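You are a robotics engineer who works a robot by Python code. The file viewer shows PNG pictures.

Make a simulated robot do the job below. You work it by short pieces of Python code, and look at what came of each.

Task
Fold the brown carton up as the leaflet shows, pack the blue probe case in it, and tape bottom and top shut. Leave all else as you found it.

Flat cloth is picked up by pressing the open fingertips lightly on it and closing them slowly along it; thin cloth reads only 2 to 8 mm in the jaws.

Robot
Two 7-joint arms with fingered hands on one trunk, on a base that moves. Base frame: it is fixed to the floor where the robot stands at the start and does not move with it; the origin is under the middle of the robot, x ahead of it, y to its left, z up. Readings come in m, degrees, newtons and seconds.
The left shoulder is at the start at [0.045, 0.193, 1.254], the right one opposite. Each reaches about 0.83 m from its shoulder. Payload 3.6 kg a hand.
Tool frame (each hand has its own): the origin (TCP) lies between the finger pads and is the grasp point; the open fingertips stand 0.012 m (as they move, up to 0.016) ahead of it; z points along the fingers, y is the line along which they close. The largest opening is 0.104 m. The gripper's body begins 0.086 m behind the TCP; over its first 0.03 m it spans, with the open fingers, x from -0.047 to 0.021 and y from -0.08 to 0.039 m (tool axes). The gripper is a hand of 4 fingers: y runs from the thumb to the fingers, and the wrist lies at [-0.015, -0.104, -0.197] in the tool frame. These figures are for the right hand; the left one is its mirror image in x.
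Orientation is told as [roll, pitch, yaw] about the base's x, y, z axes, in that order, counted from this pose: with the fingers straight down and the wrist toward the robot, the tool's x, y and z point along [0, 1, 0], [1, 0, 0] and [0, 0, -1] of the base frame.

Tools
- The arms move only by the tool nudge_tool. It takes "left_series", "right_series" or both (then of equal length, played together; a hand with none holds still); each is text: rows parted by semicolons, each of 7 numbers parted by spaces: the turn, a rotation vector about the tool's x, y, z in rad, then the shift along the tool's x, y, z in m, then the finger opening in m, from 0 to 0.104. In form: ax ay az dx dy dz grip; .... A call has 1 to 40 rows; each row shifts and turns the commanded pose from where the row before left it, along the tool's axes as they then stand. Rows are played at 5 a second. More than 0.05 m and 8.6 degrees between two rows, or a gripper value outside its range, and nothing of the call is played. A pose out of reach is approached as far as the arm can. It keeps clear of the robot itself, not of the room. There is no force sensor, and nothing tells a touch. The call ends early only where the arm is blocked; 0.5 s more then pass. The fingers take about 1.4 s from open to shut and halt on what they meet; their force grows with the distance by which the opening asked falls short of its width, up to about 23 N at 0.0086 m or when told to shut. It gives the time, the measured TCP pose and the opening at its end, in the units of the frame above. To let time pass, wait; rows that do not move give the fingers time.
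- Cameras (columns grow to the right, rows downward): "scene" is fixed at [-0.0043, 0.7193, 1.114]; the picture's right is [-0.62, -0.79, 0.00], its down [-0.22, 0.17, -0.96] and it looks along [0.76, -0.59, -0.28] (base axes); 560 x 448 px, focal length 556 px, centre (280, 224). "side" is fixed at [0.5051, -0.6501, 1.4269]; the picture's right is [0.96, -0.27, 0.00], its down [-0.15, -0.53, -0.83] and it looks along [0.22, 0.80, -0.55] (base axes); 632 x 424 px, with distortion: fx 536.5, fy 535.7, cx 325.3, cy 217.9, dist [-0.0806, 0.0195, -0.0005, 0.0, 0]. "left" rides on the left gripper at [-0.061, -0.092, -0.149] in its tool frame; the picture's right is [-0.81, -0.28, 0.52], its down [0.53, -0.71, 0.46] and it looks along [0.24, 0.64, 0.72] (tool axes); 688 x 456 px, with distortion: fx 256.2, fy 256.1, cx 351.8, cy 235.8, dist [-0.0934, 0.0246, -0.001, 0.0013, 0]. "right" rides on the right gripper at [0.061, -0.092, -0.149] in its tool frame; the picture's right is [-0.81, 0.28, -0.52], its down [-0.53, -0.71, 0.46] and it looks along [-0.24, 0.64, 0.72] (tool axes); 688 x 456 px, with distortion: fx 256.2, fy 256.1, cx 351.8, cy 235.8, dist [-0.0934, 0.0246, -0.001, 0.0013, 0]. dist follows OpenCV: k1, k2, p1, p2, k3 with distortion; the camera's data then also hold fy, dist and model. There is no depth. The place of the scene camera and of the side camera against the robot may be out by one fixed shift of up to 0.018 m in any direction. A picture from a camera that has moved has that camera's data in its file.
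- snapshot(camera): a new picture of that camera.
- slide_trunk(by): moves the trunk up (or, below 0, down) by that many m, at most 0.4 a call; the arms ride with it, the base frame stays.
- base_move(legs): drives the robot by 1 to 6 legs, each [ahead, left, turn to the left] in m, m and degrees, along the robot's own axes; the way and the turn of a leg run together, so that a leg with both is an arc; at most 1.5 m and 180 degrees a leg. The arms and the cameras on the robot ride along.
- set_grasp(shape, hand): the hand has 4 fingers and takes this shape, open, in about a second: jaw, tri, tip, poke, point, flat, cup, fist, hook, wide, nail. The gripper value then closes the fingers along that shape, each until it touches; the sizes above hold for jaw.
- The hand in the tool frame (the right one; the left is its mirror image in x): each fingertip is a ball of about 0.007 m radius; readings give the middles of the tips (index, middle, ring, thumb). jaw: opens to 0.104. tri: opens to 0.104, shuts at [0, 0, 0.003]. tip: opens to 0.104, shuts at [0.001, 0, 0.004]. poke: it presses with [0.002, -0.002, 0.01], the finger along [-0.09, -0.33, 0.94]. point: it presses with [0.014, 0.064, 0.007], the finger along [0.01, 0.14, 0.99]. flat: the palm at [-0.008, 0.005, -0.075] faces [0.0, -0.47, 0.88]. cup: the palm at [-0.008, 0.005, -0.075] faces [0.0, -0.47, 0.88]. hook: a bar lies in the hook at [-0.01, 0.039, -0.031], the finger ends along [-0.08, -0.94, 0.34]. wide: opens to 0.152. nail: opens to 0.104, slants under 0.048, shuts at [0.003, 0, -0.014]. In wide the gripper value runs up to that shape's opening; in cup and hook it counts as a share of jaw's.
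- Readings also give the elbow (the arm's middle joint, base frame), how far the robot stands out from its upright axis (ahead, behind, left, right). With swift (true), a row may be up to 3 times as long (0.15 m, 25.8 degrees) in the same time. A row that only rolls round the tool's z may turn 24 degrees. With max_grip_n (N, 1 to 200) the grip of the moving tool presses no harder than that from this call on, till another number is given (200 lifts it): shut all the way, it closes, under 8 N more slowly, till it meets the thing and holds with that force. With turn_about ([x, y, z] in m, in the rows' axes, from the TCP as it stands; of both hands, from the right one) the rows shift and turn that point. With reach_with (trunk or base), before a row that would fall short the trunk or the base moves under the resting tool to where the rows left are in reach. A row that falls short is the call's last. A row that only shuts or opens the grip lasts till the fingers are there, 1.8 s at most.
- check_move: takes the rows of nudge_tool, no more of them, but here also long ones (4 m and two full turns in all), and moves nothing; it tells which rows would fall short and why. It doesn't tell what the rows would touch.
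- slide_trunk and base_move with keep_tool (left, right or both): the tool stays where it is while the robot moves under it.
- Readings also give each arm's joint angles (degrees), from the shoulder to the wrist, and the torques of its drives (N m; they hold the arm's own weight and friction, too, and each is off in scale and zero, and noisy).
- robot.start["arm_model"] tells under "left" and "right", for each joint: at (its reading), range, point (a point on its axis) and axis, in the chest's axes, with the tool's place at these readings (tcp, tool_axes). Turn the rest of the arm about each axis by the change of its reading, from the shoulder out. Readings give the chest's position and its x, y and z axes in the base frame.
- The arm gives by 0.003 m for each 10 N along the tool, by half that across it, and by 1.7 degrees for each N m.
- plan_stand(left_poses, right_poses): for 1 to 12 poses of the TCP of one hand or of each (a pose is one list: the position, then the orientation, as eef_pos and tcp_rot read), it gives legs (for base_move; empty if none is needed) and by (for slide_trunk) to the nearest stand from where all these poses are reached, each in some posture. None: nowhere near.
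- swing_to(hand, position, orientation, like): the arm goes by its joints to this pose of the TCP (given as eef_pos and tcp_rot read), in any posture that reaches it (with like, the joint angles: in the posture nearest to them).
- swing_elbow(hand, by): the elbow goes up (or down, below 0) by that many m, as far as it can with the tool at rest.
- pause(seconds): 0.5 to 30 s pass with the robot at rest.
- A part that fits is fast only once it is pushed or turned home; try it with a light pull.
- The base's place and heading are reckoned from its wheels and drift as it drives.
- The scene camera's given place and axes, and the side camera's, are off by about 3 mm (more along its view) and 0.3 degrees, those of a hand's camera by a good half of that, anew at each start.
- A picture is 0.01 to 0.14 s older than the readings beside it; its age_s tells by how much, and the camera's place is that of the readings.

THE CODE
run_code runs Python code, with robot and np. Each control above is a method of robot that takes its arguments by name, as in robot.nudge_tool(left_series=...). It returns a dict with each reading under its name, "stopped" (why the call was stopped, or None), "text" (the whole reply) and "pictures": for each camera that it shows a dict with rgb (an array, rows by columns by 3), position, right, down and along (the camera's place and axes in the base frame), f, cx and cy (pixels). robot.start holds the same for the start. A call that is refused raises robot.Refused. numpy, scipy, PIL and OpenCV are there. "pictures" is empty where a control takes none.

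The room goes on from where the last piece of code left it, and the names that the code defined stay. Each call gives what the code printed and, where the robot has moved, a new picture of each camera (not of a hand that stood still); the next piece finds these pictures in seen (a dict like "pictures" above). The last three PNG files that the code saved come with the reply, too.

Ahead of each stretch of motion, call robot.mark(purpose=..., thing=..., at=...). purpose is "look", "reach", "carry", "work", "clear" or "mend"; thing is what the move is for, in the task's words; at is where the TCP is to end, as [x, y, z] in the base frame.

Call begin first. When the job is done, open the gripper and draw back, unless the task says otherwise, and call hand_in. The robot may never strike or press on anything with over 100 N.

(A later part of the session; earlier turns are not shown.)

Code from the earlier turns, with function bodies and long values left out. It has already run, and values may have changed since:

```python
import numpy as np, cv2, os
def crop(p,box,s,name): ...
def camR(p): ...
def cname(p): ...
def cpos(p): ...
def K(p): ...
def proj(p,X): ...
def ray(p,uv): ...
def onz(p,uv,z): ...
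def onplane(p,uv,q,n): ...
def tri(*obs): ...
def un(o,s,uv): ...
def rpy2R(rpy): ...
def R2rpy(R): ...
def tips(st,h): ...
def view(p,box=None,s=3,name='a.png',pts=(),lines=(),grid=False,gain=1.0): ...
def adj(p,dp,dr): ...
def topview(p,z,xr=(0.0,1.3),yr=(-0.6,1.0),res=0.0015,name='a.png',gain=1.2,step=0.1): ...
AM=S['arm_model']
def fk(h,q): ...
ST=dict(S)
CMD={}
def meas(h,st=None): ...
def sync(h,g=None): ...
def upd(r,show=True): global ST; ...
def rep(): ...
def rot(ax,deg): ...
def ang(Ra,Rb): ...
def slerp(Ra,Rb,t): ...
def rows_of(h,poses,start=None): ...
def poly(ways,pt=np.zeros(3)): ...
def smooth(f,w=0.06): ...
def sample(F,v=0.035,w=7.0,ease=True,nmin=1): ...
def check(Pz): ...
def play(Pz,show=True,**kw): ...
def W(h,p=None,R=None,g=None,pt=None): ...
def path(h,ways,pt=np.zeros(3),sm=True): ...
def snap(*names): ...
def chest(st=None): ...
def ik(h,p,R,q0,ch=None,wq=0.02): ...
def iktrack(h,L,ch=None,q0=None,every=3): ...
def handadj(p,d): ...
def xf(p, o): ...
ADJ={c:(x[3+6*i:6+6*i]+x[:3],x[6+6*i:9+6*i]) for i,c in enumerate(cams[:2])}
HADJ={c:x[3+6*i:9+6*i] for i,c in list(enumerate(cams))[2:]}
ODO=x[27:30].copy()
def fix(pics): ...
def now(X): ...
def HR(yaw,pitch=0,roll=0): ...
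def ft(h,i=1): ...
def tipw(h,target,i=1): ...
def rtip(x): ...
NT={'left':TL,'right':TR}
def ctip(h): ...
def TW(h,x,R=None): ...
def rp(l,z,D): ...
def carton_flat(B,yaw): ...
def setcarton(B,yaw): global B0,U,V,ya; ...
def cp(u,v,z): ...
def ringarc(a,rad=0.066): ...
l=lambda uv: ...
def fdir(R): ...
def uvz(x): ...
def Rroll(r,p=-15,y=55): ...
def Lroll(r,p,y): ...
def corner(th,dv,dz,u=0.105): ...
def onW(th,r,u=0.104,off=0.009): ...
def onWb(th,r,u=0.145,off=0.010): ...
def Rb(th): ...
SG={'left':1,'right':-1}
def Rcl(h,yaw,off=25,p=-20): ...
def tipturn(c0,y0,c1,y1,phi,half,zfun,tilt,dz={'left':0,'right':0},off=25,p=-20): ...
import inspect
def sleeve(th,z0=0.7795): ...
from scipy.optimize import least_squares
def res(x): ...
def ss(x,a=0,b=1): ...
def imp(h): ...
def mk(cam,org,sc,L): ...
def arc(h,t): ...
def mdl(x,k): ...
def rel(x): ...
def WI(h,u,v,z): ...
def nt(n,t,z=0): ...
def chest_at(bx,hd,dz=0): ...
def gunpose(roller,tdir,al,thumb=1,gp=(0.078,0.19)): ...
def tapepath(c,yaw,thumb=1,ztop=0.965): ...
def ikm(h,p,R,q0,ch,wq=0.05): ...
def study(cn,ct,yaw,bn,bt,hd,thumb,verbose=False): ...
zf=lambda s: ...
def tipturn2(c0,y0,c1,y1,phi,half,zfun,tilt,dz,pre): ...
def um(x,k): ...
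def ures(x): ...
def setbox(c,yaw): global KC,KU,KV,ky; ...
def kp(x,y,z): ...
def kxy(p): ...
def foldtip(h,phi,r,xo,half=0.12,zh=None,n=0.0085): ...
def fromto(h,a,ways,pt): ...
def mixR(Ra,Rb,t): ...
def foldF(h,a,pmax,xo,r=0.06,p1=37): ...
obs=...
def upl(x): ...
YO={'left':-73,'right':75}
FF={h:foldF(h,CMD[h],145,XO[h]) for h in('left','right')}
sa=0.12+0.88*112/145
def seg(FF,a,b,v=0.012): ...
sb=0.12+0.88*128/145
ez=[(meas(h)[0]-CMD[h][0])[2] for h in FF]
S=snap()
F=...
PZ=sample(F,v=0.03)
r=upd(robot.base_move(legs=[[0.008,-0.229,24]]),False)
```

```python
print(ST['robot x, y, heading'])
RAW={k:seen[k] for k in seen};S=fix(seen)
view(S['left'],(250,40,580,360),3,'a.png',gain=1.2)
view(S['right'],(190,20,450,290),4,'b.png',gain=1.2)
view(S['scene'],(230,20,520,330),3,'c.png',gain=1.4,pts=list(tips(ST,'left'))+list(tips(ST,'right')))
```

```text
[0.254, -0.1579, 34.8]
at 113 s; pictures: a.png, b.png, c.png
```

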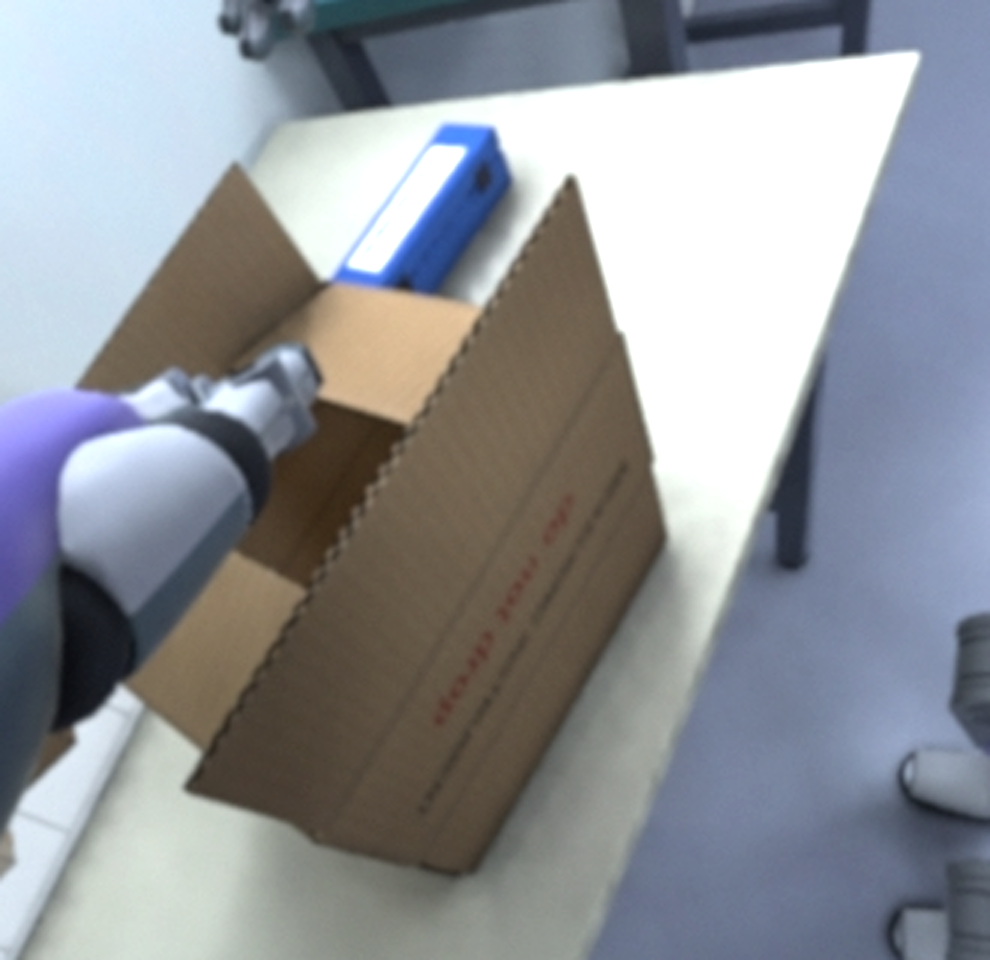

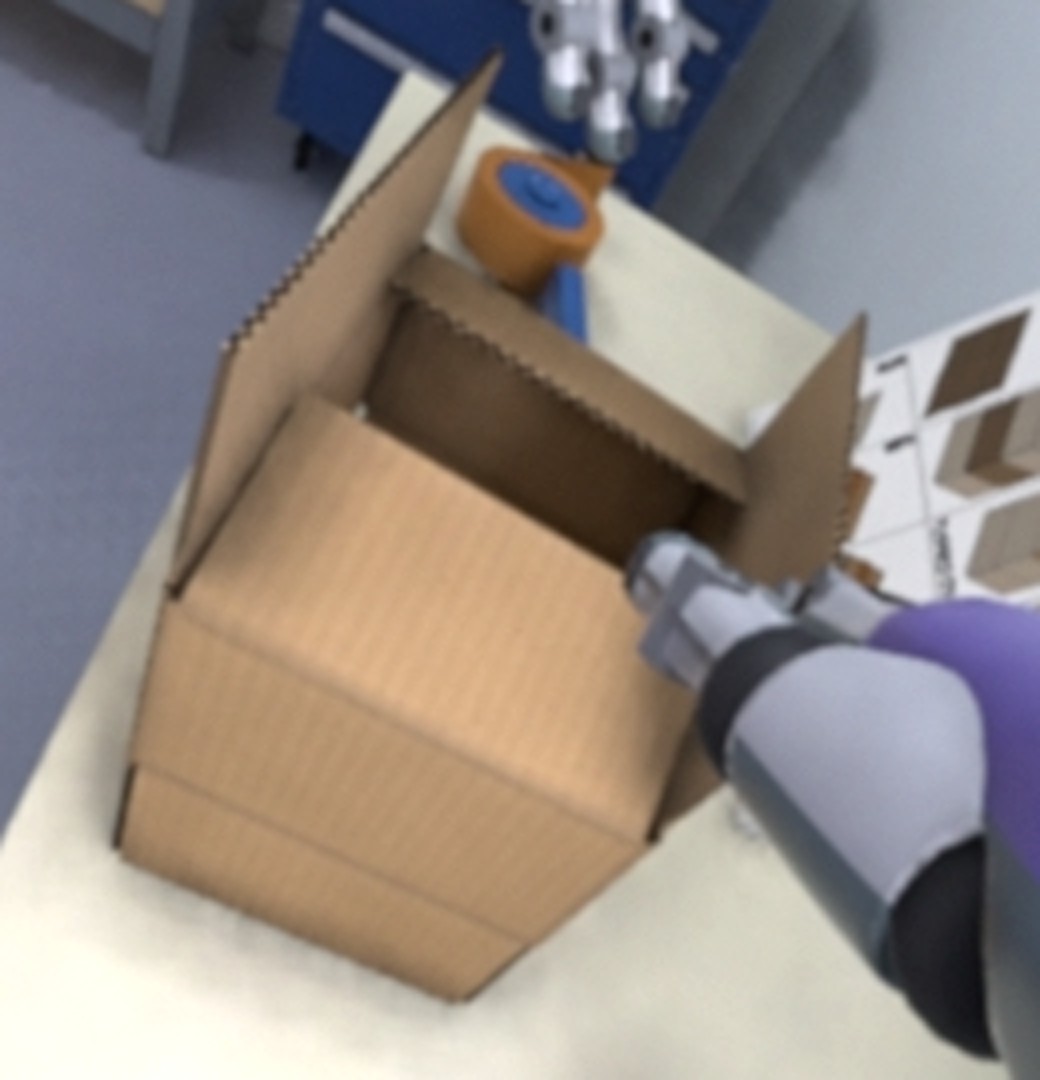

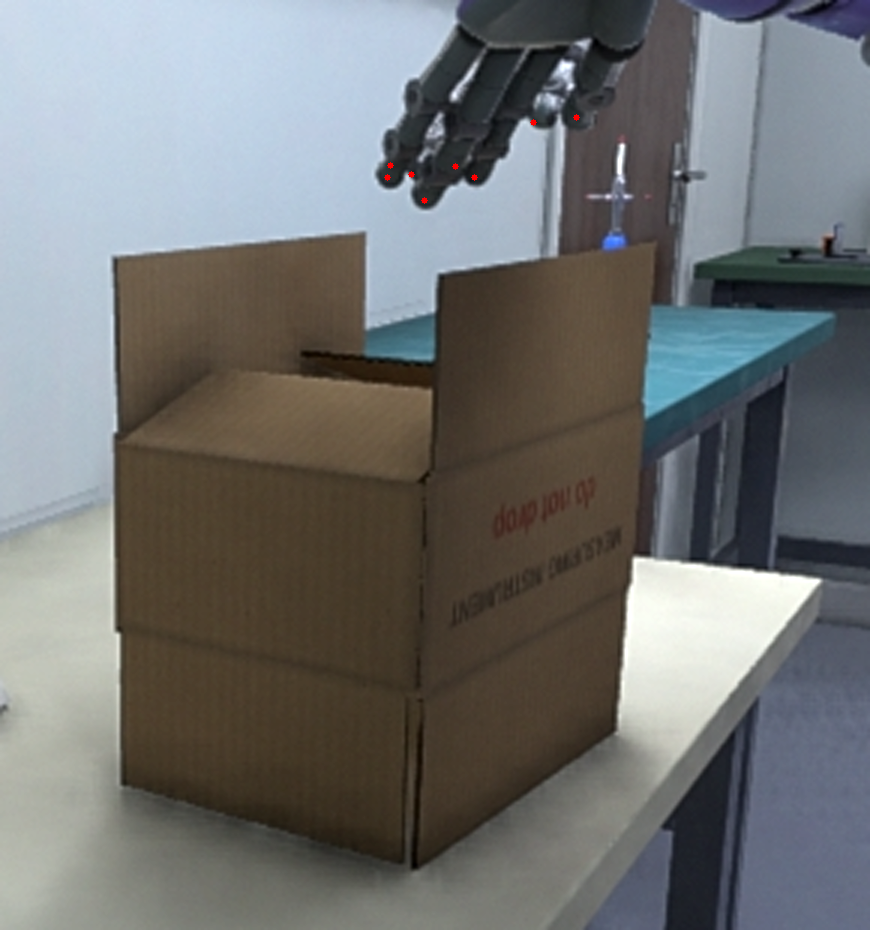

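```python
def mk2(cam,org,sc,L): return [(cam,un(org,sc,uv),k) for uv,k in L]
O=mk2('left',(250,40),3,[((572,178),(1,0,0.271)),((236,163),(1,1,0.271)),((188,788),(0,0,0.271)),((623,333),(1,0,0.186)),((667,540),(1,0,0)),((466,876),(0,0,0)),((318,840),(0,0,0.186)),((920,52),'TC')])+\
mk2('right',(190,20),4,[((497,52),(0,0,0.271)),((862,314),(0,1,0.271)),((226,346),(1,0,0.271)),((170,592),(1,0,0.186)),((660,837),(1,1,0.186)),((115,848),(1,0,0)),((462,1001),(1,1,0)),((130,767),(1,0,0.086))])+\
mk2('scene',(230,20),3,[((114,257),(0,1,0.271)),((365,233),(1,1,0.271)),((438,274),(0,0,0.271)),((656,243),(1,0,0.271)),((114,435),(0,1,0.186)),((428,473),(0,0,0.186)),((644,403),(1,0,0.186)),((122,785),(0,1,0)),((411,867),(0,0,0)),((617,734),(1,0,0)),((416,698),(0,0,0.086)),((822,578),'TC'),((427,196),'L1'),((390,175),'L2'),((477,173),'L0'),((578,114),'L3')])+\
[('side',(173.5,137.5),(0,0,0.271)),('side',(270,112.5),(0,1,0.271)),('side',(337,164),(1,1,0.271))]
def camsof(o): return {k:(xf(adj(RAW[k],*ADJ[k]),o) if k in ADJ else handadj(RAW[k],HADJ[k])) for k in RAW}
def jres(x):
    C=camsof(x[9:12]);out=[]
    for cam,uv,k in O:
        if k=='TC': X=np.array([x[12],x[13],0.7795])
        elif isinstance(k,str): X=tips(ST,'left' if k[0]=='L' else 'right')[int(k[1])]
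        else:
            X=um(x,k)
            if k[2]>0.25: X=X+rot('z',x[2])@np.array([x[14+k[1]],0,0])
        out.append(proj(C[cam],X)-np.array(uv))
    return np.concatenate(out+[[(x[7]-0.24)*300,(x[8]-0.172)*300,x[5],x[6]]])
s=least_squares(jres,[0.5936,0.0896,15,92,0.781,0,0,0.24,0.172,*ODO,0.66,-0.43,0,0]);print(np.round(s.x,4));print(np.round(jres(s.x)[:-4].reshape(-1,2),1).tolist())
```

```text
[ 0.5907  0.0996 15.192  90.595   0.7814 -0.1755 -0.3446  0.2355  0.1727 -0.0042 -0.0029  0.0212  0.6548 -0.4305  0.      0.0016]
[[1.3, -2.4], [0.2, -1.3], [-1.3, 1.1], [-1.2, 0.6], [0.4, -2.3], [1.2, -1.2], [0.3, -3.1], [0.1, -0.7], [0.7, -1.5], [0.6, -1.8], [-0.3, 1.7], [0.3, -2.9], [0.4, -2.6], [-0.3, 0.7], [1.3, -0.2], [1.0, -4.0], [-0.2, 1.1], [0.5, 0.6], [0.3, 2.1], [-0.3, 1.7], [0.9, 0.3], [0.5, 2.1], [-0.8, 1.9], [-1.1, 0.5], [-0.1, 1.8], [-0.8, -0.7], [1.0, -0.2], [-0.5, 2.1], [0.1, 1.2], [0.1, 0.6], [0.1, 1.3], [0.1, 1.0], [0.2, -3.3], [0.5, -0.0], [1.5, 3.7]]
at 113 s; pictures: none, as the robot has not moved
```

```python
ODO_old=np.array(ODO);ODO=s.x[9:12].copy()
def conv(p,o0,o1):
    c=np.array([0.164,0.043,0]);p=np.array(list(p)+[0]*(3-len(p)),float)
    w=rot('z',-np.degrees(o0[2]))@(p-c-[o0[0],o0[1],0])
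    return rot('z',np.degrees(o1[2]))@w+c+[o1[0],o1[1],0]
LM={'roll':(0.405,0.553,0.838),'roller':(0.402,0.662,0.81),'h0':(0.46,0.50,0.824),'h1':(0.527,0.41,0.824),'lfR':(0.781,0.208,0.78),'lfL':(0.63,0.597,0.78),'case':(0.865,-0.12,0.81),'e0':tuple(nt(0.437,0,0.7795))}
LM={k:conv(v,ODO_old,ODO) for k,v in LM.items()}
tyaw=22.95+np.degrees(ODO[2]-ODO_old[2]);TN3=rot('z',tyaw)@[1,0,0];TT3=rot('z',tyaw)@[0,1,0]
print({k:np.round(v,3) for k,v in LM.items()},tyaw,LM['e0']@TN3,LM['lfR']@TN3,LM['lfL']@TN3)
setbox(s.x[:2],s.x[2]);print([np.round(kxy(x),3) for x in tips(ST,'left')])
R1=HR(ky-42,-2);R2=HR(ky-38,-8)
A=path('left',[TW('left',kp(-0.10,0.065,1.08),HR(ky-42,4)),TW('left',kp(-0.13,0.08,1.03),R1),TW('left',kp(-0.115,0.082,0.95),R2),TW('left',kp(-0.095,0.082,0.945),R2)],pt=NT['left'])
PA=sample({'left':A},v=0.03)
Bq=fromto('left',PA['left'][-1],[TW('left',kp(-0.055,0.110,0.945),HR(ky-40,-8)),TW('left',kp(-0.018,0.130,0.945),HR(ky-44,-8))],NT['left'])
PB=sample({'left':Bq},v=0.018)
PZ={'left':PA['left']+PB['left']}
for p,R,g in PZ['left']:
    T=np.array([kxy(p+R@np.array(t)) for t in ST['left_fingertips']]);print(np.round(T[1],3),np.round(T[2],3))
check(PZ);iktrack('left',PZ['left'],every=2)
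```

```text
{'roll': array([0.397, 0.556, 0.838]), 'roller': array([0.392, 0.665, 0.81 ]), 'h0': array([0.453, 0.504, 0.824]), 'h1': array([0.521, 0.415, 0.824]), 'lfR': array([0.777, 0.216, 0.78 ]), 'lfL': array([0.621, 0.603, 0.78 ]), 'case': array([ 0.866, -0.111,  0.81 ]), 'e0': array([0.399, 0.174, 0.78 ])} 23.703097542879217 0.4354221255509245 0.7986329024605484 0.8112671055088586
[array([-0.053,  0.02 ,  1.091]), array([-0.036,  0.036,  1.081]), array([-0.028,  0.058,  1.092]), array([-0.099,  0.016,  1.118])]
[-0.048  0.042  1.08 ] [-0.039  0.063  1.091]
[-0.072  0.053  1.078] [-0.062  0.074  1.089]
[-0.096  0.064  1.073] [-0.085  0.084  1.084]
[-0.113  0.073  1.057] [-0.102  0.092  1.068]
[-0.124  0.078  1.037] [-0.113  0.098  1.047]
[-0.128  0.082  1.014] [-0.117  0.102  1.024]
[-0.125  0.083  0.99 ] [-0.115  0.103  1.   ]
[-0.12   0.083  0.966] [-0.111  0.104  0.976]
[-0.11   0.084  0.944] [-0.101  0.105  0.954]
[-0.097  0.084  0.941] [-0.088  0.105  0.95 ]
[-0.09   0.088  0.941] [-0.081  0.11   0.95 ]
[-0.077  0.097  0.941] [-0.068  0.118  0.95 ]
[-0.064  0.106  0.941] [-0.055  0.127  0.95 ]
[-0.051  0.114  0.941] [-0.042  0.135  0.95 ]
[-0.039  0.121  0.941] [-0.029  0.142  0.95 ]
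[-0.026  0.128  0.941] [-0.015  0.149  0.95 ]
[-0.019  0.132  0.941] [-0.009  0.152  0.95 ]
17 rows; check: left hand would fall short: row 2, 3, 4, 5, 6 (row 2: joint 4 at its end (1 is at the shoulder); short by 0.019 m and 3.0 degrees; another posture of the arm reaches the last pose; with reach_with the robot looks for a place from which the rows are in reach)
left fingertips at the last pose, as now bent (base frame): [[0.519, 0.206, 0.949], [0.537, 0.222, 0.941], [0.543, 0.244, 0.95], [0.468, 0.202, 0.967]]
left 0 [ 74.  72. -45. 144.  85. -74.  16.] err 1.8 elbow [0.11 0.32 1.2 ] wrist [0.35 0.19 1.28]
left 1 [ 74.  81. -47. 144.  92. -67.   5.] err 3.9 elbow [0.07 0.31 1.23] wrist [0.33 0.21 1.28]
left 2 [ 76.  90. -53. 144.  98. -59.  -8.] err 4.5 elbow [0.03 0.29 1.26] wrist [0.31 0.23 1.27]
left 3 [ 78.  97. -63. 144. 100. -51. -18.] err 5.9 elbow [0.   0.28 1.27] wrist [0.29 0.24 1.25]
left 4 [ 79. 101. -73. 144. 100. -43. -26.] err 5.4 elbow [-0.01  0.26  1.28] wrist [0.27 0.25 1.22]
left 6 [ 73. 101. -84. 142.  91. -28. -29.] err 0.0 elbow [-0.01  0.27  1.28] wrist [0.25 0.24 1.16]
left 8 [ 69.  94. -90. 136.  80. -17. -24.] err 0.0 elbow [0.01 0.28 1.25] wrist [0.25 0.24 1.1 ]
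left 10 [ 70.  91. -89. 133.  82. -19. -26.] err 0.0 elbow [0.02 0.29 1.24] wrist [0.27 0.26 1.09]
left 12 [ 72.  87. -87. 126.  96. -23. -38.] err 0.0 elbow [0.04 0.3  1.23] wrist [0.29 0.28 1.09]
left 14 [ 73.  83. -84. 118. 106. -28. -48.] err 0.0 elbow [0.06 0.31 1.22] wrist [0.32 0.31 1.09]
left 16 [ 74.  79. -82. 112. 112. -32. -54.] err 0.0 elbow [0.07 0.31 1.21] wrist [0.34 0.34 1.09]
at 113 s; pictures: scene, side
```

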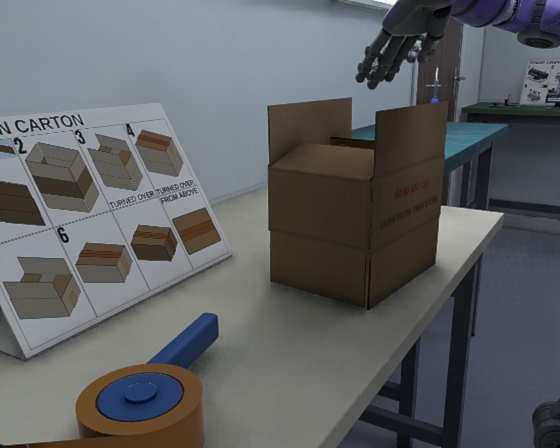

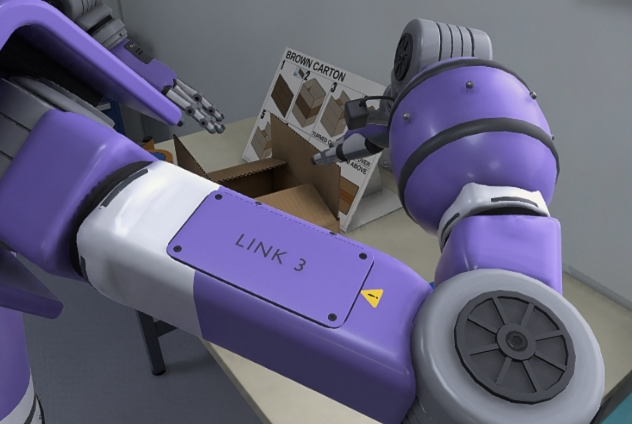

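```python
R2=HR(ky-56,-8)
A=path('left',[TW('left',kp(-0.075,0.07,1.08),HR(ky-47,2)),TW('left',kp(-0.125,0.09,1.06),HR(ky-57,-2)),TW('left',kp(-0.128,0.088,0.98),HR(ky-56,-6)),TW('left',kp(-0.107,0.082,0.945),R2)],pt=NT['left'])
PA=sample({'left':A},v=0.03)
Bq=fromto('left',PA['left'][-1],[TW('left',kp(-0.064,0.108,0.945),HR(ky-55,-8)),TW('left',kp(-0.025,0.128,0.945),HR(ky-54,-8))],NT['left'])
PB=sample({'left':Bq},v=0.018)
PZ={'left':PA['left']+PB['left']}
for p,R,g in PZ['left']:
    T=np.array([kxy(p+R@np.array(t)) for t in ST['left_fingertips']]);print(np.round(T[1],3),np.round(T[2],3))
check(PZ);iktrack('left',PZ['left'],every=2)
```

```text
[-0.044  0.043  1.08 ] [-0.035  0.064  1.091]
[-0.06   0.057  1.078] [-0.049  0.077  1.089]
[-0.079  0.071  1.074] [-0.066  0.09   1.085]
[-0.103  0.083  1.065] [-0.088  0.1    1.076]
[-0.122  0.09   1.049] [-0.106  0.107  1.059]
[-0.127  0.091  1.025] [-0.112  0.108  1.035]
[-0.128  0.091  0.999] [-0.113  0.108  1.009]
[-0.126  0.089  0.974] [-0.11   0.107  0.984]
[-0.115  0.086  0.951] [-0.1    0.104  0.961]
[-0.108  0.084  0.941] [-0.093  0.102  0.95 ]
[-0.101  0.088  0.941] [-0.087  0.106  0.95 ]
[-0.088  0.096  0.941] [-0.073  0.114  0.95 ]
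[-0.075  0.104  0.941] [-0.06   0.122  0.95 ]
[-0.061  0.112  0.941] [-0.046  0.13   0.95 ]
[-0.047  0.119  0.941] [-0.033  0.137  0.95 ]
[-0.033  0.126  0.941] [-0.019  0.145  0.95 ]
[-0.026  0.13   0.941] [-0.012  0.148  0.95 ]
17 rows; check: every row is in reach
left fingertips at the last pose, as now bent (base frame): [[0.51, 0.206, 0.95], [0.531, 0.219, 0.942], [0.54, 0.24, 0.95], [0.46, 0.211, 0.967]]
left 0 [ 72.  71. -44. 143.  85. -74.  14.] err 0.0 elbow [0.11 0.32 1.2 ] wrist [0.36 0.2  1.28]
left 2 [ 66.  87. -44. 137. 102. -60. -19.] err 0.0 elbow [0.04 0.3  1.24] wrist [0.33 0.26 1.26]
left 4 [ 63.  97. -53. 132. 118. -51. -52.] err 0.0 elbow [0.01 0.28 1.28] wrist [0.29 0.3  1.22]
left 6 [ 58.  96. -61. 130. 118. -42. -62.] err 0.0 elbow [0.01 0.28 1.27] wrist [0.28 0.3  1.16]
left 8 [ 54.  89. -66. 124. 117. -36. -68.] err 0.0 elbow [0.03 0.29 1.24] wrist [0.29 0.3  1.11]
left 10 [ 54.  86. -66. 120. 116. -36. -69.] err 0.0 elbow [0.04 0.3  1.22] wrist [0.3  0.31 1.09]
left 12 [ 56.  82. -64. 115. 117. -40. -68.] err 0.0 elbow [0.05 0.3  1.21] wrist [0.32 0.33 1.09]
left 14 [ 59.  78. -63. 109. 116. -44. -67.] err 0.0 elbow [0.07 0.31 1.19] wrist [0.34 0.35 1.09]
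left 16 [ 61.  74. -63. 104. 116. -47. -67.] err 0.0 elbow [0.08 0.31 1.18] wrist [0.35 0.37 1.09]
at 113 s; pictures: scene, side
```

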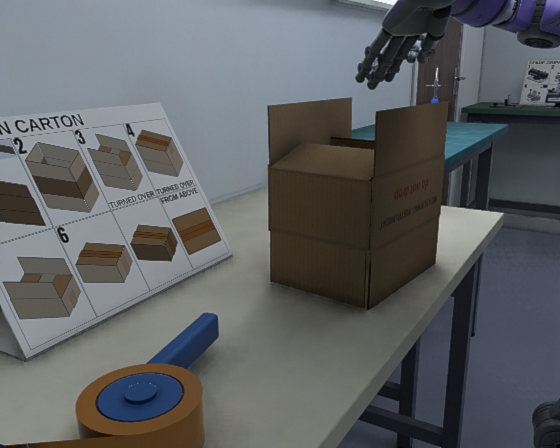

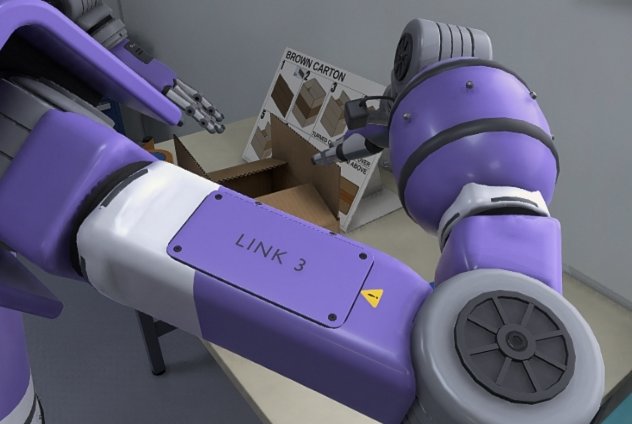

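```python
pts=[np.array([-0.107,0.082])]
for a in(24,17,10,4): pts.append(pts[-1]+0.0245*np.array([np.cos(np.radians(a)),np.sin(np.radians(a))]))
Bq=fromto('left',PA['left'][-1],[TW('left',kp(p_[0],p_[1],0.945),HR(ky-56-i*1.0,-8)) for i,p_ in enumerate(pts[1:])],NT['left'])
PB=sample({'left':Bq},v=0.018)
robot.mark(purpose='reach',thing='brown carton',at=[float(x) for x in PA['left'][-1][0]])
PZ={'left':PA['left']+PB['left']}
robot.mark(purpose='work',thing='brown carton',at=[float(x) for x in PB['left'][-1][0]])
r=play(PZ)
S=snap()
view(S['left'],(200,0,580,360),3,'a.png',gain=1.2)
view(S['right'],(190,20,490,290),4,'b.png',gain=1.2)
view(S['scene'],(180,60,520,330),3,'c.png',gain=1.4)
```

```text
t 117.0
left [0.469  0.2601 0.9122] [ -0.2  -8.1 -43.6] err mm [-0.9 -0.4  0.4] deg [-0.2  0.1  0.2] gap 0.0 q [60.7, 68.4, -59.3, 101.2, 112.5, -52.9, -66.3]
right [ 0.6976 -0.1318  1.0748] [ 0.   3.  97.3] err mm [-3.6  0.2  1.7] deg [-0.2 -0.1 -0.2] gap 0.0958 q [59.8, 73.4, -29.5, 124.3, -82.5, 74.9, 160.9]
at 117 s; pictures: scene, left, side, a.png, b.png, c.png
```

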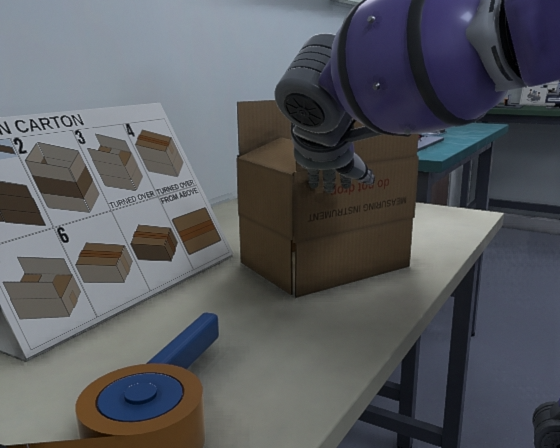

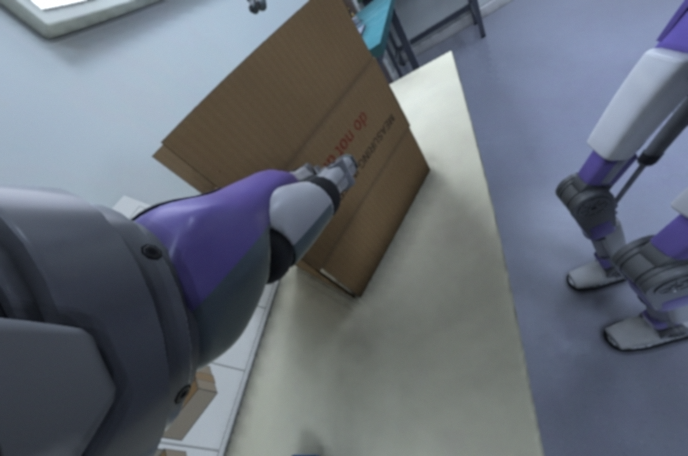

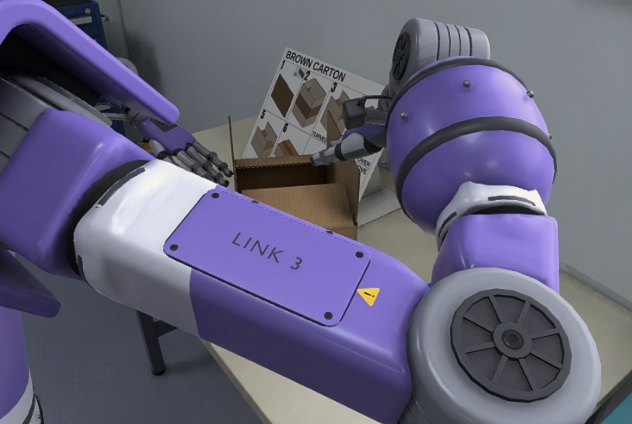

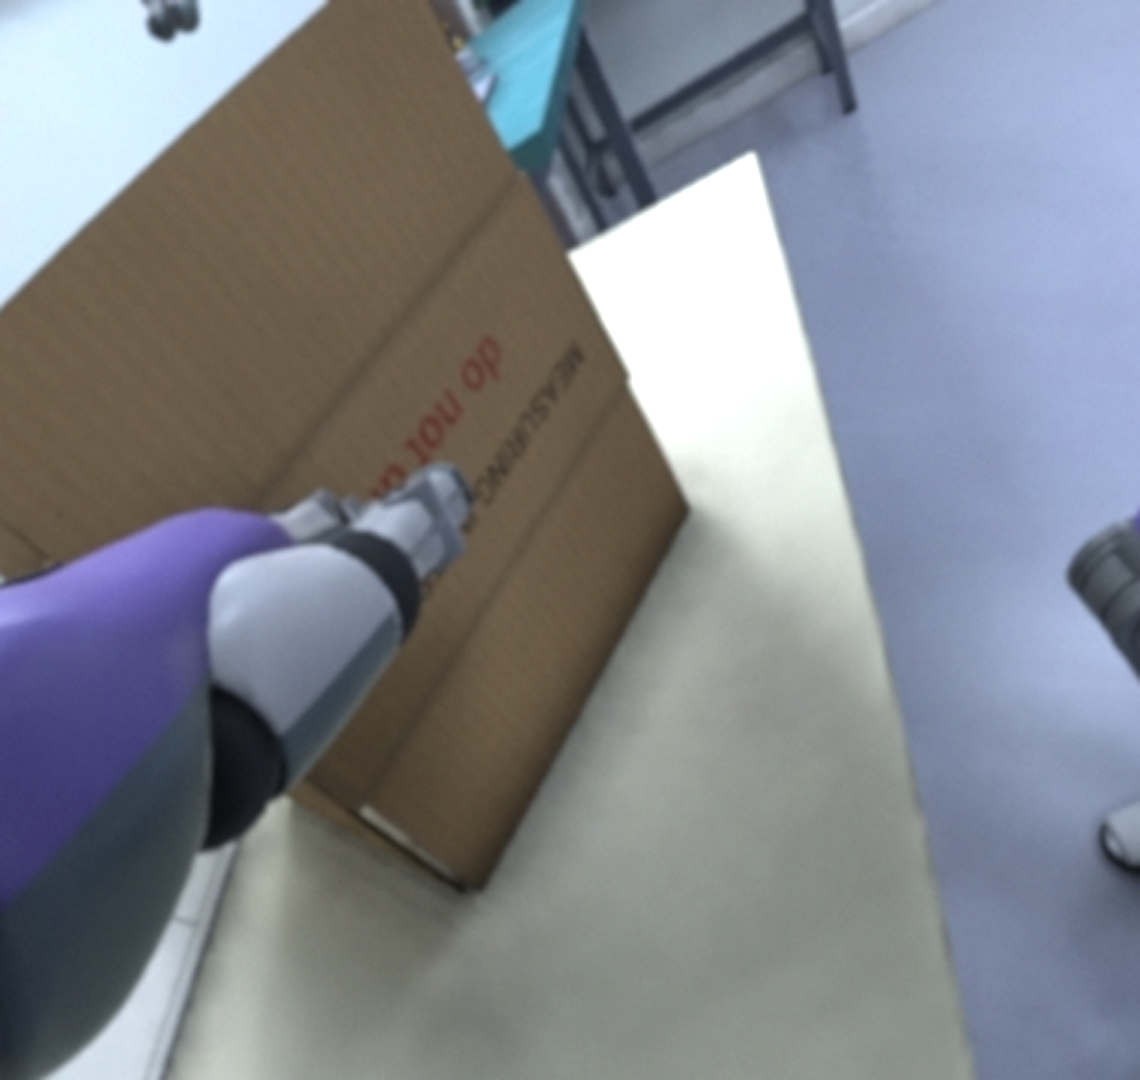

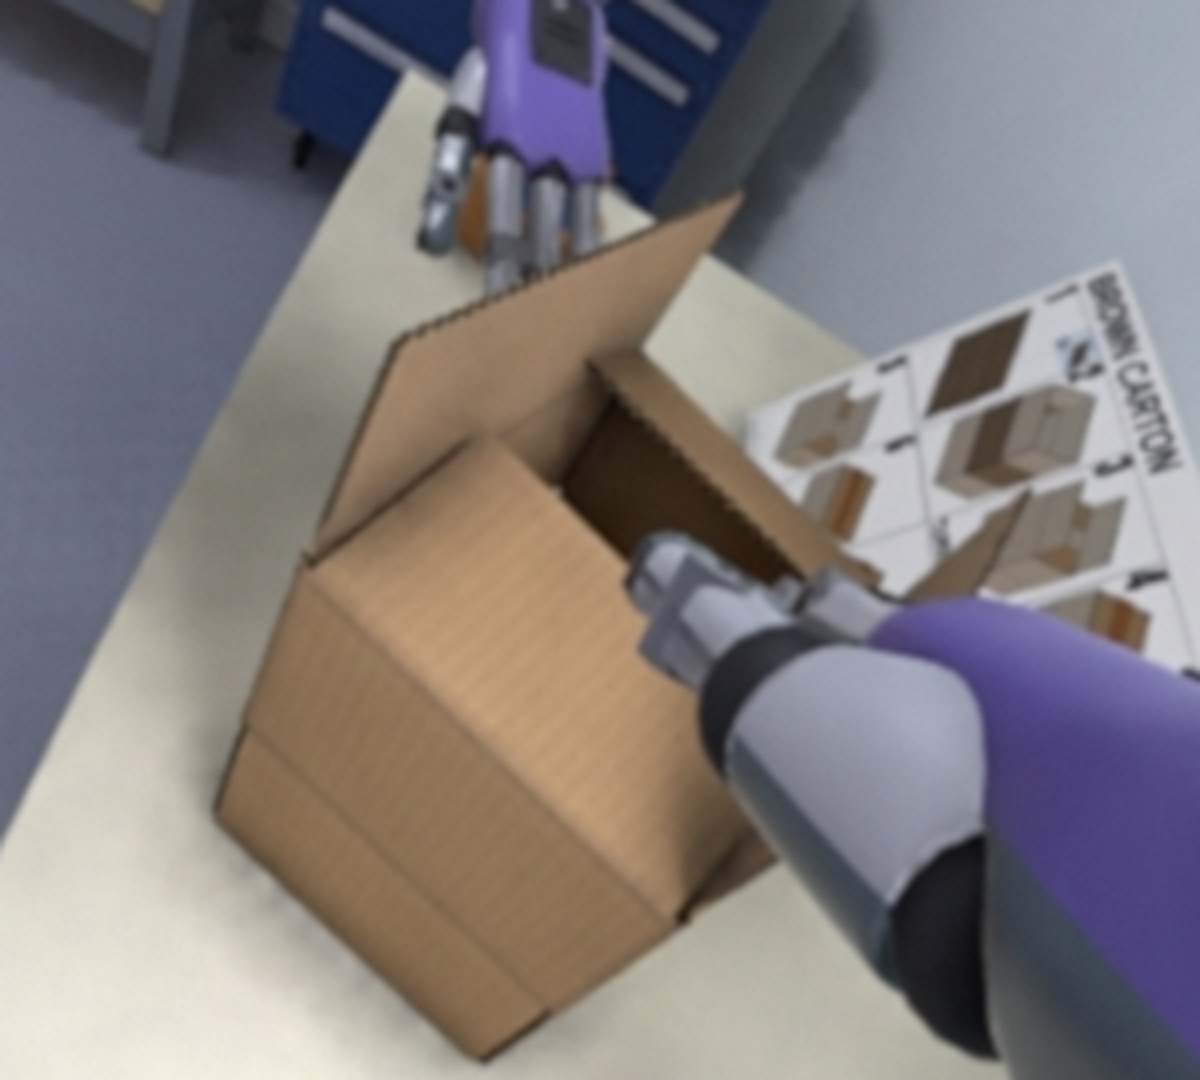

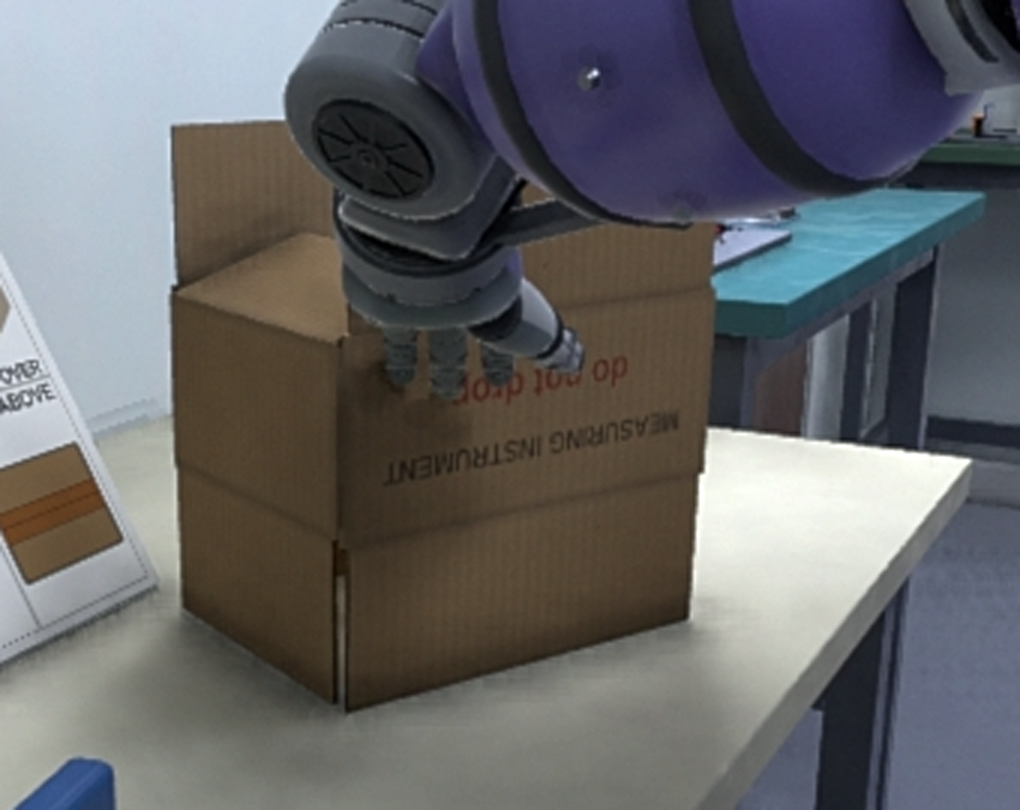

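```python
def fitbox(x0):
    global s
    def f(x): return np.concatenate([proj(p,um(x,k))-np.array(uv) for p,uv,k in obs]+[[(x[7]-0.238)*500,(x[8]-0.172)*500,x[5]*2,x[6]*2]])
    s=least_squares(f,x0);print(np.round(s.x,4),np.round(f(s.x)[:-4].reshape(-1,2),1).tolist());setbox(s.x[:2],s.x[2]);return s.x
obs=mk('left',(200,0),3,[((690,510),(1,0,0)),((478,892),(0,0,0)),((525,173),(1,0,0.186)),((628,380),(1,0,0.086))])+\
mk('right',(190,20),4,[((741,191),(0,0,0.271)),((397,345),(1,0,0.271)),((304,560),(1,0,0.186)),((687,920),(1,1,0.186)),((214,808),(1,0,0)),((484,1060),(1,1,0)),((1030,490),(0,1,0.271))])+\
mk('scene',(180,60),3,[((171,126),(0,1,0.271)),((171,289),(0,1,0.186)),((183,606),(0,1,0)),((342,711),(0,0,0)),((690,618),(1,0,0)),((715,289),(1,0,0.186)),((343,337),(0,0,0.186))])
bx=fitbox([0.63,0.12,-5,90,0.781,0,0,0.238,0.172]);print(KC@TN3,KC@TT3)
for h in('left','right'): print(np.round([kxy(x) for x in tips(ST,h)],3))
print([np.round(kxy(chest()[0]+chest()[1]@np.array(AM[h]['point'][1])),3) for h in('left','right')])
```

```text
[ 0.6509  0.1155 -4.2334 88.3983  0.7814  0.2157  0.2571  0.2366  0.1736] [[0.2, -1.0], [-1.6, 0.2], [-1.8, 1.5], [-1.0, -0.9], [0.7, -0.0], [-1.9, 0.3], [0.6, -1.8], [0.6, -0.4], [-1.7, 1.1], [-0.9, 1.0], [0.2, -1.0], [-0.2, 0.8], [1.0, -0.5], [-0.6, 1.1], [0.5, 0.2], [0.4, 0.9], [-0.9, 1.1], [0.8, -0.2]]
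0.6424371718822919 -0.15593017630470773
[[-0.129  0.064  0.95 ]
 [-0.108  0.076  0.941]
 [-0.099  0.098  0.95 ]
 [-0.18   0.07   0.967]]
[[ 0.033 -0.15   1.094]
 [ 0.054 -0.136  1.089]
 [ 0.078 -0.14   1.094]
 [ 0.014 -0.193  1.118]]
[array([-0.461, -0.125,  1.254]), array([-0.219, -0.425,  1.254])]
at 117 s; pictures: none, as the robot has not moved
```

```python
ZL=0.9674
def longtip(side,phi,r,y,n=0.0085,half=0.0865):   # side -1 near, +1 far
    a=np.radians(phi);inw=r*np.sin(a)-n*np.cos(a);up=r*np.cos(a)+n*np.sin(a)
    return kp(side*(half-inw),y,ZL+up)
RH=lambda hd,p: HR(ky+hd,p)
A={'right':path('right',[TW('right',kp(0.035,-0.06,1.062),RH(93,-9)),TW('right',kp(0.024,0.025,1.025),RH(89,-20)),TW('right',kp(0.022,0.05,0.995),RH(88,-23)),TW('right',kp(0.022,0.052,0.963),RH(88,-23))],pt=NT['right']),
   'left':path('left',[TW('left',kp(-0.125,0.075,0.96),RH(-42,-8)),TW('left',kp(-0.125,0.062,1.015),RH(-45,-10)),TW('left',longtip(-1,0,0.06,0.06,0.026),RH(-45,-12))],pt=NT['left'])}
PA=sample(A,v=0.025)
def nearF(a,b,y=0.06):
    def f(s):
        ph=a+(b-a)*s;R=RH(-45,-12+10*ph/90)
        n=0.0085+0.005*np.cos(np.radians(ph))+0.0125*max(0,1-ph/12)
        return longtip(-1,ph,0.06,y,n)-R@NT['left'],R,0.104
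    return f
PB=sample({'left':nearF(0,42),'right':(lambda s:PA['right'][-1])},v=0.014)
Cr=fromto('right',PA['right'][-1],[TW('right',kp(0.034,0.04,1.0),RH(90,-20)),TW('right',kp(0.045,0.02,1.06),RH(98,-10)),TW('right',kp(0.09,0.0,1.082),RH(115,0)),TW('right',kp(0.14,-0.02,1.06),RH(130,5)),TW('right',longtip(1,0,0.06,-0.03,0.034),RH(135,5))],NT['right'])
nf=nearF(42,90)
PC=sample({'right':Cr,'left':lambda s:nf(ss(s,0.3,0.95))},v=0.025)
def farF(a,b):
    def f(s):
        ph=a+(b-a)*s;R=RH(135+10*ph/90,5-17*ph/90)
        n=0.0085+0.010*np.cos(np.radians(ph))+0.0155*max(0,1-ph/12)
        return longtip(1,ph,0.06,-0.03,n)-R@NT['right'],R,0.104
    return f
PD=sample({'right':farF(0,90),'left':lambda s:PC['left'][-1]},v=0.016)
PZ={h:PA[h]+PB[h]+PC[h]+PD[h] for h in PA}
print([len(P_['left']) for P_ in(PA,PB,PC,PD)])
for h in PZ:
    print(h)
    for p,R,g in PZ[h]:
        T=np.array([kxy(p+R@np.array(t)) for t in ST[h+'_fingertips']]);print(np.round(T[:,0],3),np.round(T[1,1:],3),np.round(T[3,1:],3))
check(PZ);iktrack('left',PZ['left'],every=6);iktrack('right',PZ['right'],every=4)
```

```text
[13, 5, 14, 10]
right
[0.034 0.055 0.078 0.014] [-0.127  1.085] [-0.184  1.112]
[0.028 0.049 0.073 0.007] [-0.109  1.079] [-0.166  1.104]
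[ 0.022  0.044  0.067 -0.   ] [-0.09   1.073] [-0.147  1.096]
[ 0.017  0.039  0.062 -0.007] [-0.072  1.067] [-0.129  1.087]
[ 0.013  0.035  0.058 -0.012] [-0.054  1.06 ] [-0.11   1.078]
[ 0.009  0.032  0.055 -0.016] [-0.036  1.053] [-0.091  1.068]
[ 0.007  0.03   0.052 -0.02 ] [-0.018  1.045] [-0.073  1.058]
[ 0.004  0.027  0.05  -0.023] [0.001 1.037] [-0.055  1.048]
[ 0.002  0.025  0.048 -0.026] [0.018 1.028] [-0.037  1.036]
[-0.     0.023  0.046 -0.028] [0.034 1.015] [-0.02   1.022]
[-0.001  0.022  0.045 -0.03 ] [0.047 0.999] [-0.008  1.004]
[-0.001  0.022  0.044 -0.03 ] [0.051 0.976] [-0.003  0.981]
[-0.001  0.022  0.044 -0.03 ] [0.052 0.964] [-0.002  0.969]
[-0.001  0.022  0.044 -0.03 ] [0.052 0.964] [-0.002  0.969]
[-0.001  0.022  0.044 -0.03 ] [0.052 0.964] [-0.002  0.969]
[-0.001  0.022  0.044 -0.03 ] [0.052 0.964] [-0.002  0.969]
[-0.001  0.022  0.044 -0.03 ] [0.052 0.964] [-0.002  0.969]
[-0.001  0.022  0.044 -0.03 ] [0.052 0.964] [-0.002  0.969]
[ 0.002  0.025  0.047 -0.026] [0.049 0.974] [-0.006  0.98 ]
[ 0.008  0.031  0.054 -0.019] [0.043 0.993] [-0.013  1.001]
[ 0.013  0.036  0.058 -0.013] [0.037 1.011] [-0.02   1.021]
[ 0.017  0.039  0.062 -0.008] [0.031 1.028] [-0.027  1.041]
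[ 0.021  0.043  0.066 -0.002] [0.026 1.045] [-0.033  1.06 ]
[0.029 0.05  0.073 0.009] [0.02  1.059] [-0.041  1.077]
[0.04  0.06  0.084 0.024] [0.014 1.068] [-0.049  1.089]
[0.054 0.073 0.097 0.041] [0.009 1.075] [-0.056  1.098]
[0.069 0.086 0.11  0.059] [0.003 1.078] [-0.063  1.104]
[0.085 0.101 0.125 0.08 ] [-0.004  1.077] [-0.071  1.105]
[0.102 0.117 0.14  0.101] [-0.01   1.071] [-0.078  1.1  ]
[0.119 0.131 0.154 0.121] [-0.017  1.062] [-0.086  1.092]
[0.117 0.127 0.149 0.123] [-0.026  1.04 ] [-0.095  1.071]
[0.111 0.12  0.142 0.118] [-0.029  1.028] [-0.098  1.059]
[0.103 0.112 0.134 0.111] [-0.029  1.03 ] [-0.098  1.06 ]
[0.087 0.097 0.118 0.096] [-0.029  1.031] [-0.099  1.06 ]
[0.073 0.081 0.102 0.083] [-0.03   1.031] [-0.1    1.058]
[0.059 0.067 0.088 0.071] [-0.03   1.028] [-0.1    1.053]
[0.048 0.055 0.076 0.062] [-0.03   1.022] [-0.101  1.045]
[0.038 0.045 0.066 0.054] [-0.03   1.014] [-0.101  1.036]
[0.031 0.037 0.058 0.048] [-0.03   1.005] [-0.101  1.025]
[0.026 0.031 0.052 0.044] [-0.03   0.994] [-0.102  1.012]
[0.022 0.027 0.048 0.042] [-0.03   0.983] [-0.102  0.999]
[0.022 0.026 0.047 0.042] [-0.03   0.977] [-0.102  0.993]
left
[-0.13  -0.109 -0.1   -0.181] [0.076 0.942] [0.07  0.968]
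[-0.133 -0.112 -0.103 -0.184] [0.076 0.945] [0.071 0.97 ]
[-0.137 -0.116 -0.107 -0.188] [0.076 0.947] [0.072 0.973]
[-0.14  -0.119 -0.11  -0.191] [0.076 0.95 ] [0.072 0.975]
[-0.143 -0.122 -0.112 -0.194] [0.076 0.953] [0.073 0.979]
[-0.145 -0.124 -0.114 -0.196] [0.075 0.958] [0.072 0.984]
[-0.147 -0.126 -0.116 -0.197] [0.074 0.964] [0.072 0.989]
[-0.148 -0.126 -0.116 -0.198] [0.073 0.972] [0.071 0.997]
[-0.148 -0.126 -0.116 -0.199] [0.07  0.982] [0.069 1.007]
[-0.148 -0.126 -0.116 -0.198] [0.067 0.997] [0.067 1.021]
[-0.146 -0.124 -0.113 -0.196] [0.064 1.012] [0.065 1.035]
[-0.139 -0.117 -0.107 -0.19 ] [0.062 1.019] [0.064 1.042]
[-0.136 -0.114 -0.103 -0.187] [0.061 1.023] [0.063 1.045]
[-0.129 -0.107 -0.096 -0.18 ] [0.061 1.024] [0.063 1.046]
[-0.115 -0.093 -0.082 -0.165] [0.062 1.025] [0.063 1.048]
[-0.1   -0.078 -0.068 -0.151] [0.062 1.024] [0.063 1.048]
[-0.086 -0.064 -0.053 -0.136] [0.062 1.019] [0.062 1.045]
[-0.079 -0.057 -0.046 -0.128] [0.062 1.016] [0.062 1.042]
[-0.079 -0.057 -0.046 -0.128] [0.062 1.016] [0.062 1.042]
[-0.079 -0.057 -0.046 -0.128] [0.062 1.016] [0.062 1.042]
[-0.079 -0.057 -0.046 -0.128] [0.062 1.016] [0.062 1.042]
[-0.079 -0.057 -0.046 -0.128] [0.062 1.016] [0.062 1.042]
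[-0.078 -0.056 -0.045 -0.128] [0.062 1.015] [0.062 1.042]
[-0.075 -0.054 -0.043 -0.125] [0.062 1.014] [0.062 1.04 ]
[-0.071 -0.05  -0.039 -0.121] [0.062 1.011] [0.062 1.038]
[-0.067 -0.045 -0.034 -0.117] [0.062 1.007] [0.062 1.034]
[-0.062 -0.041 -0.03  -0.112] [0.062 1.002] [0.062 1.03 ]
[-0.058 -0.036 -0.025 -0.107] [0.062 0.995] [0.061 1.024]
[-0.054 -0.033 -0.021 -0.103] [0.062 0.988] [0.061 1.018]
[-0.051 -0.03  -0.019 -0.1  ] [0.062 0.98 ] [0.061 1.01 ]
[-0.049 -0.028 -0.017 -0.098] [0.062 0.972] [0.061 1.003]
[-0.049 -0.028 -0.017 -0.098] [0.062 0.972] [0.061 1.003]
[-0.049 -0.028 -0.017 -0.098] [0.062 0.972] [0.061 1.003]
[-0.049 -0.028 -0.017 -0.098] [0.062 0.972] [0.061 1.003]
[-0.049 -0.028 -0.017 -0.098] [0.062 0.972] [0.061 1.003]
[-0.049 -0.028 -0.017 -0.098] [0.062 0.972] [0.061 1.003]
[-0.049 -0.028 -0.017 -0.098] [0.062 0.972] [0.061 1.003]
[-0.049 -0.028 -0.017 -0.098] [0.062 0.972] [0.061 1.003]
[-0.049 -0.028 -0.017 -0.098] [0.062 0.972] [0.061 1.003]
[-0.049 -0.028 -0.017 -0.098] [0.062 0.972] [0.061 1.003]
[-0.049 -0.028 -0.017 -0.098] [0.062 0.972] [0.061 1.003]
[-0.049 -0.028 -0.017 -0.098] [0.062 0.972] [0.061 1.003]
42 rows; check: every row is in reach
left fingertips at the last pose, as now bent (base frame): [[0.605, 0.17, 0.981], [0.627, 0.18, 0.973], [0.64, 0.199, 0.981], [0.557, 0.183, 1.003]]
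right fingertips at the last pose, as now bent (base frame): [[0.667, 0.06, 0.98], [0.674, 0.085, 0.977], [0.695, 0.095, 0.98], [0.684, 0.01, 0.994]]
left 0 [ 61.  68. -59. 101. 112. -53. -66.] err 0.0 elbow [0.11 0.31 1.16] wrist [0.38 0.36 1.09]
left 6 [ 61.  71. -58. 103. 116. -57. -69.] err 0.0 elbow [0.1  0.31 1.17] wrist [0.38 0.37 1.11]
left 12 [ 66.  71. -55. 105. 120. -61. -67.] err 0.0 elbow [0.1  0.32 1.18] wrist [0.39 0.37 1.16]
left 18 [ 74.  60. -58.  98. 109. -66. -57.] err 0.0 elbow [0.16 0.32 1.16] wrist [0.45 0.36 1.17]
left 24 [ 75.  58. -59.  97. 108. -66. -57.] err 0.0 elbow [0.17 0.32 1.16] wrist [0.46 0.35 1.17]
left 30 [ 76.  52. -63.  93. 102. -66. -55.] err 0.0 elbow [0.2  0.32 1.15] wrist [0.49 0.34 1.15]
left 36 [ 76.  52. -63.  93. 102. -66. -55.] err 0.0 elbow [0.2  0.32 1.15] wrist [0.49 0.34 1.15]
left 41 [ 76.  52. -63.  93. 102. -66. -55.] err 0.0 elbow [0.2  0.32 1.15] wrist [0.49 0.34 1.15]
right 0 [ 58.  73. -30. 125. -84.  72. 162.] err 0.0 elbow [ 0.64 -0.49  1.19] wrist [ 0.72 -0.22  1.27]
right 4 [  39.   48.  -15.  130. -110.   75.  172.] err 0.0 elbow [ 0.61 -0.42  1.06] wrist [ 0.68 -0.18  1.2 ]
right 8 [  34.   33.  -22.  124. -128.   64.  170.] err 0.0 elbow [ 0.57 -0.37  1.  ] wrist [ 0.66 -0.12  1.13]
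right 12 [  30.   27.  -27.  113. -133.   50.  162.] err 0.0 elbow [ 0.54 -0.35  0.98] wrist [ 0.65 -0.1   1.05]
right 16 [  30.   27.  -27.  113. -133.   50.  162.] err 0.0 elbow [ 0.54 -0.35  0.98] wrist [ 0.65 -0.1   1.05]
right 20 [  38.   32.  -24.  117. -125.   62.  165.] err 0.0 elbow [ 0.58 -0.36  1.01] wrist [ 0.68 -0.11  1.11]
right 24 [  59.   36.  -25.  108. -107.   84.  157.] err 0.0 elbow [ 0.65 -0.33  1.07] wrist [ 0.75 -0.1   1.22]
right 28 [ 79.  32. -31.  75. -99. 101. 125.] err 0.0 elbow [ 0.69 -0.28  1.14] wrist [ 0.87 -0.08  1.26]
right 32 [ 81.  29. -34.  63. -99. 103. 107.] err 0.0 elbow [ 0.69 -0.26  1.14] wrist [ 0.89 -0.07  1.22]
right 36 [ 72.  30. -31.  72. -93. 101. 108.] err 0.0 elbow [ 0.68 -0.27  1.11] wrist [ 0.86 -0.07  1.19]
right 40 [ 66.  27. -30.  67. -90.  99.  98.] err 0.0 elbow [ 0.66 -0.27  1.08] wrist [ 0.86 -0.07  1.12]
right 41 [ 66.  26. -31.  65. -90.  99.  96.] err 0.0 elbow [ 0.66 -0.27  1.08] wrist [ 0.87 -0.07  1.11]
at 117 s; pictures: scene, side
```

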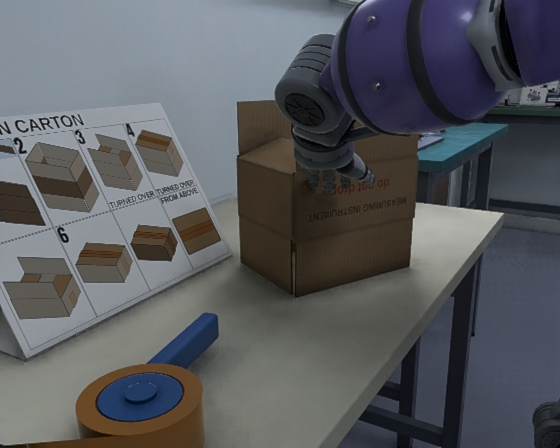

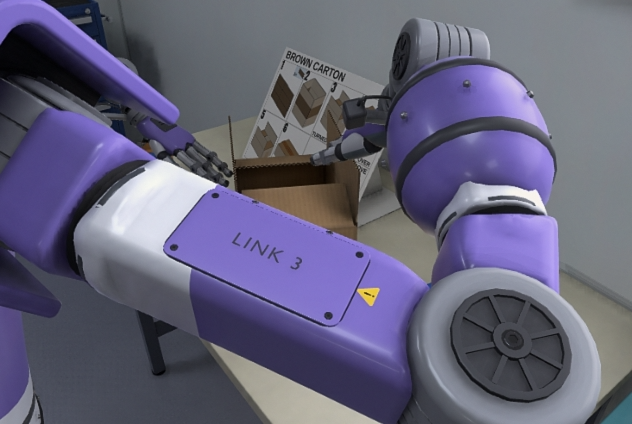

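```python
robot.mark(purpose='reach',thing='bottom flaps of the carton',at=[float(x) for x in PA['right'][-1][0]])
r=play(PA)
for h in('left','right'): print(np.round([kxy(x) for x in tips(ST,h)],3))
S=snap()
view(S['scene'],(180,40,520,330),3,'c.png',gain=1.4)
```

```text
t 120.1
left [0.4706 0.2515 0.9885] [  0.2 -11.9 -49.4] err mm [ 0.5 -0.4  1.3] deg [ 0.2 -0.1 -0.1] gap 0.0 q [65.4, 70.8, -54.3, 104.7, 119.4, -61.8, -66.6]
right [0.6541 0.0779 0.9056] [ -0.1 -23.2  83.5] err mm [-2.1  0.4  1.1] deg [ 0.2 -0.1 -0.3] gap 0.0958 q [25.3, 16.7, -17.0, 113.2, -134.9, 58.3, 152.7]
[[-0.136  0.051  1.032]
 [-0.113  0.061  1.024]
 [-0.103  0.082  1.032]
 [-0.186  0.063  1.046]]
[[-0.003  0.042  0.965]
 [ 0.02   0.053  0.966]
 [ 0.042  0.042  0.967]
 [-0.034 -0.002  0.972]]
at 120 s; pictures: scene, right, left, side, c.png
```

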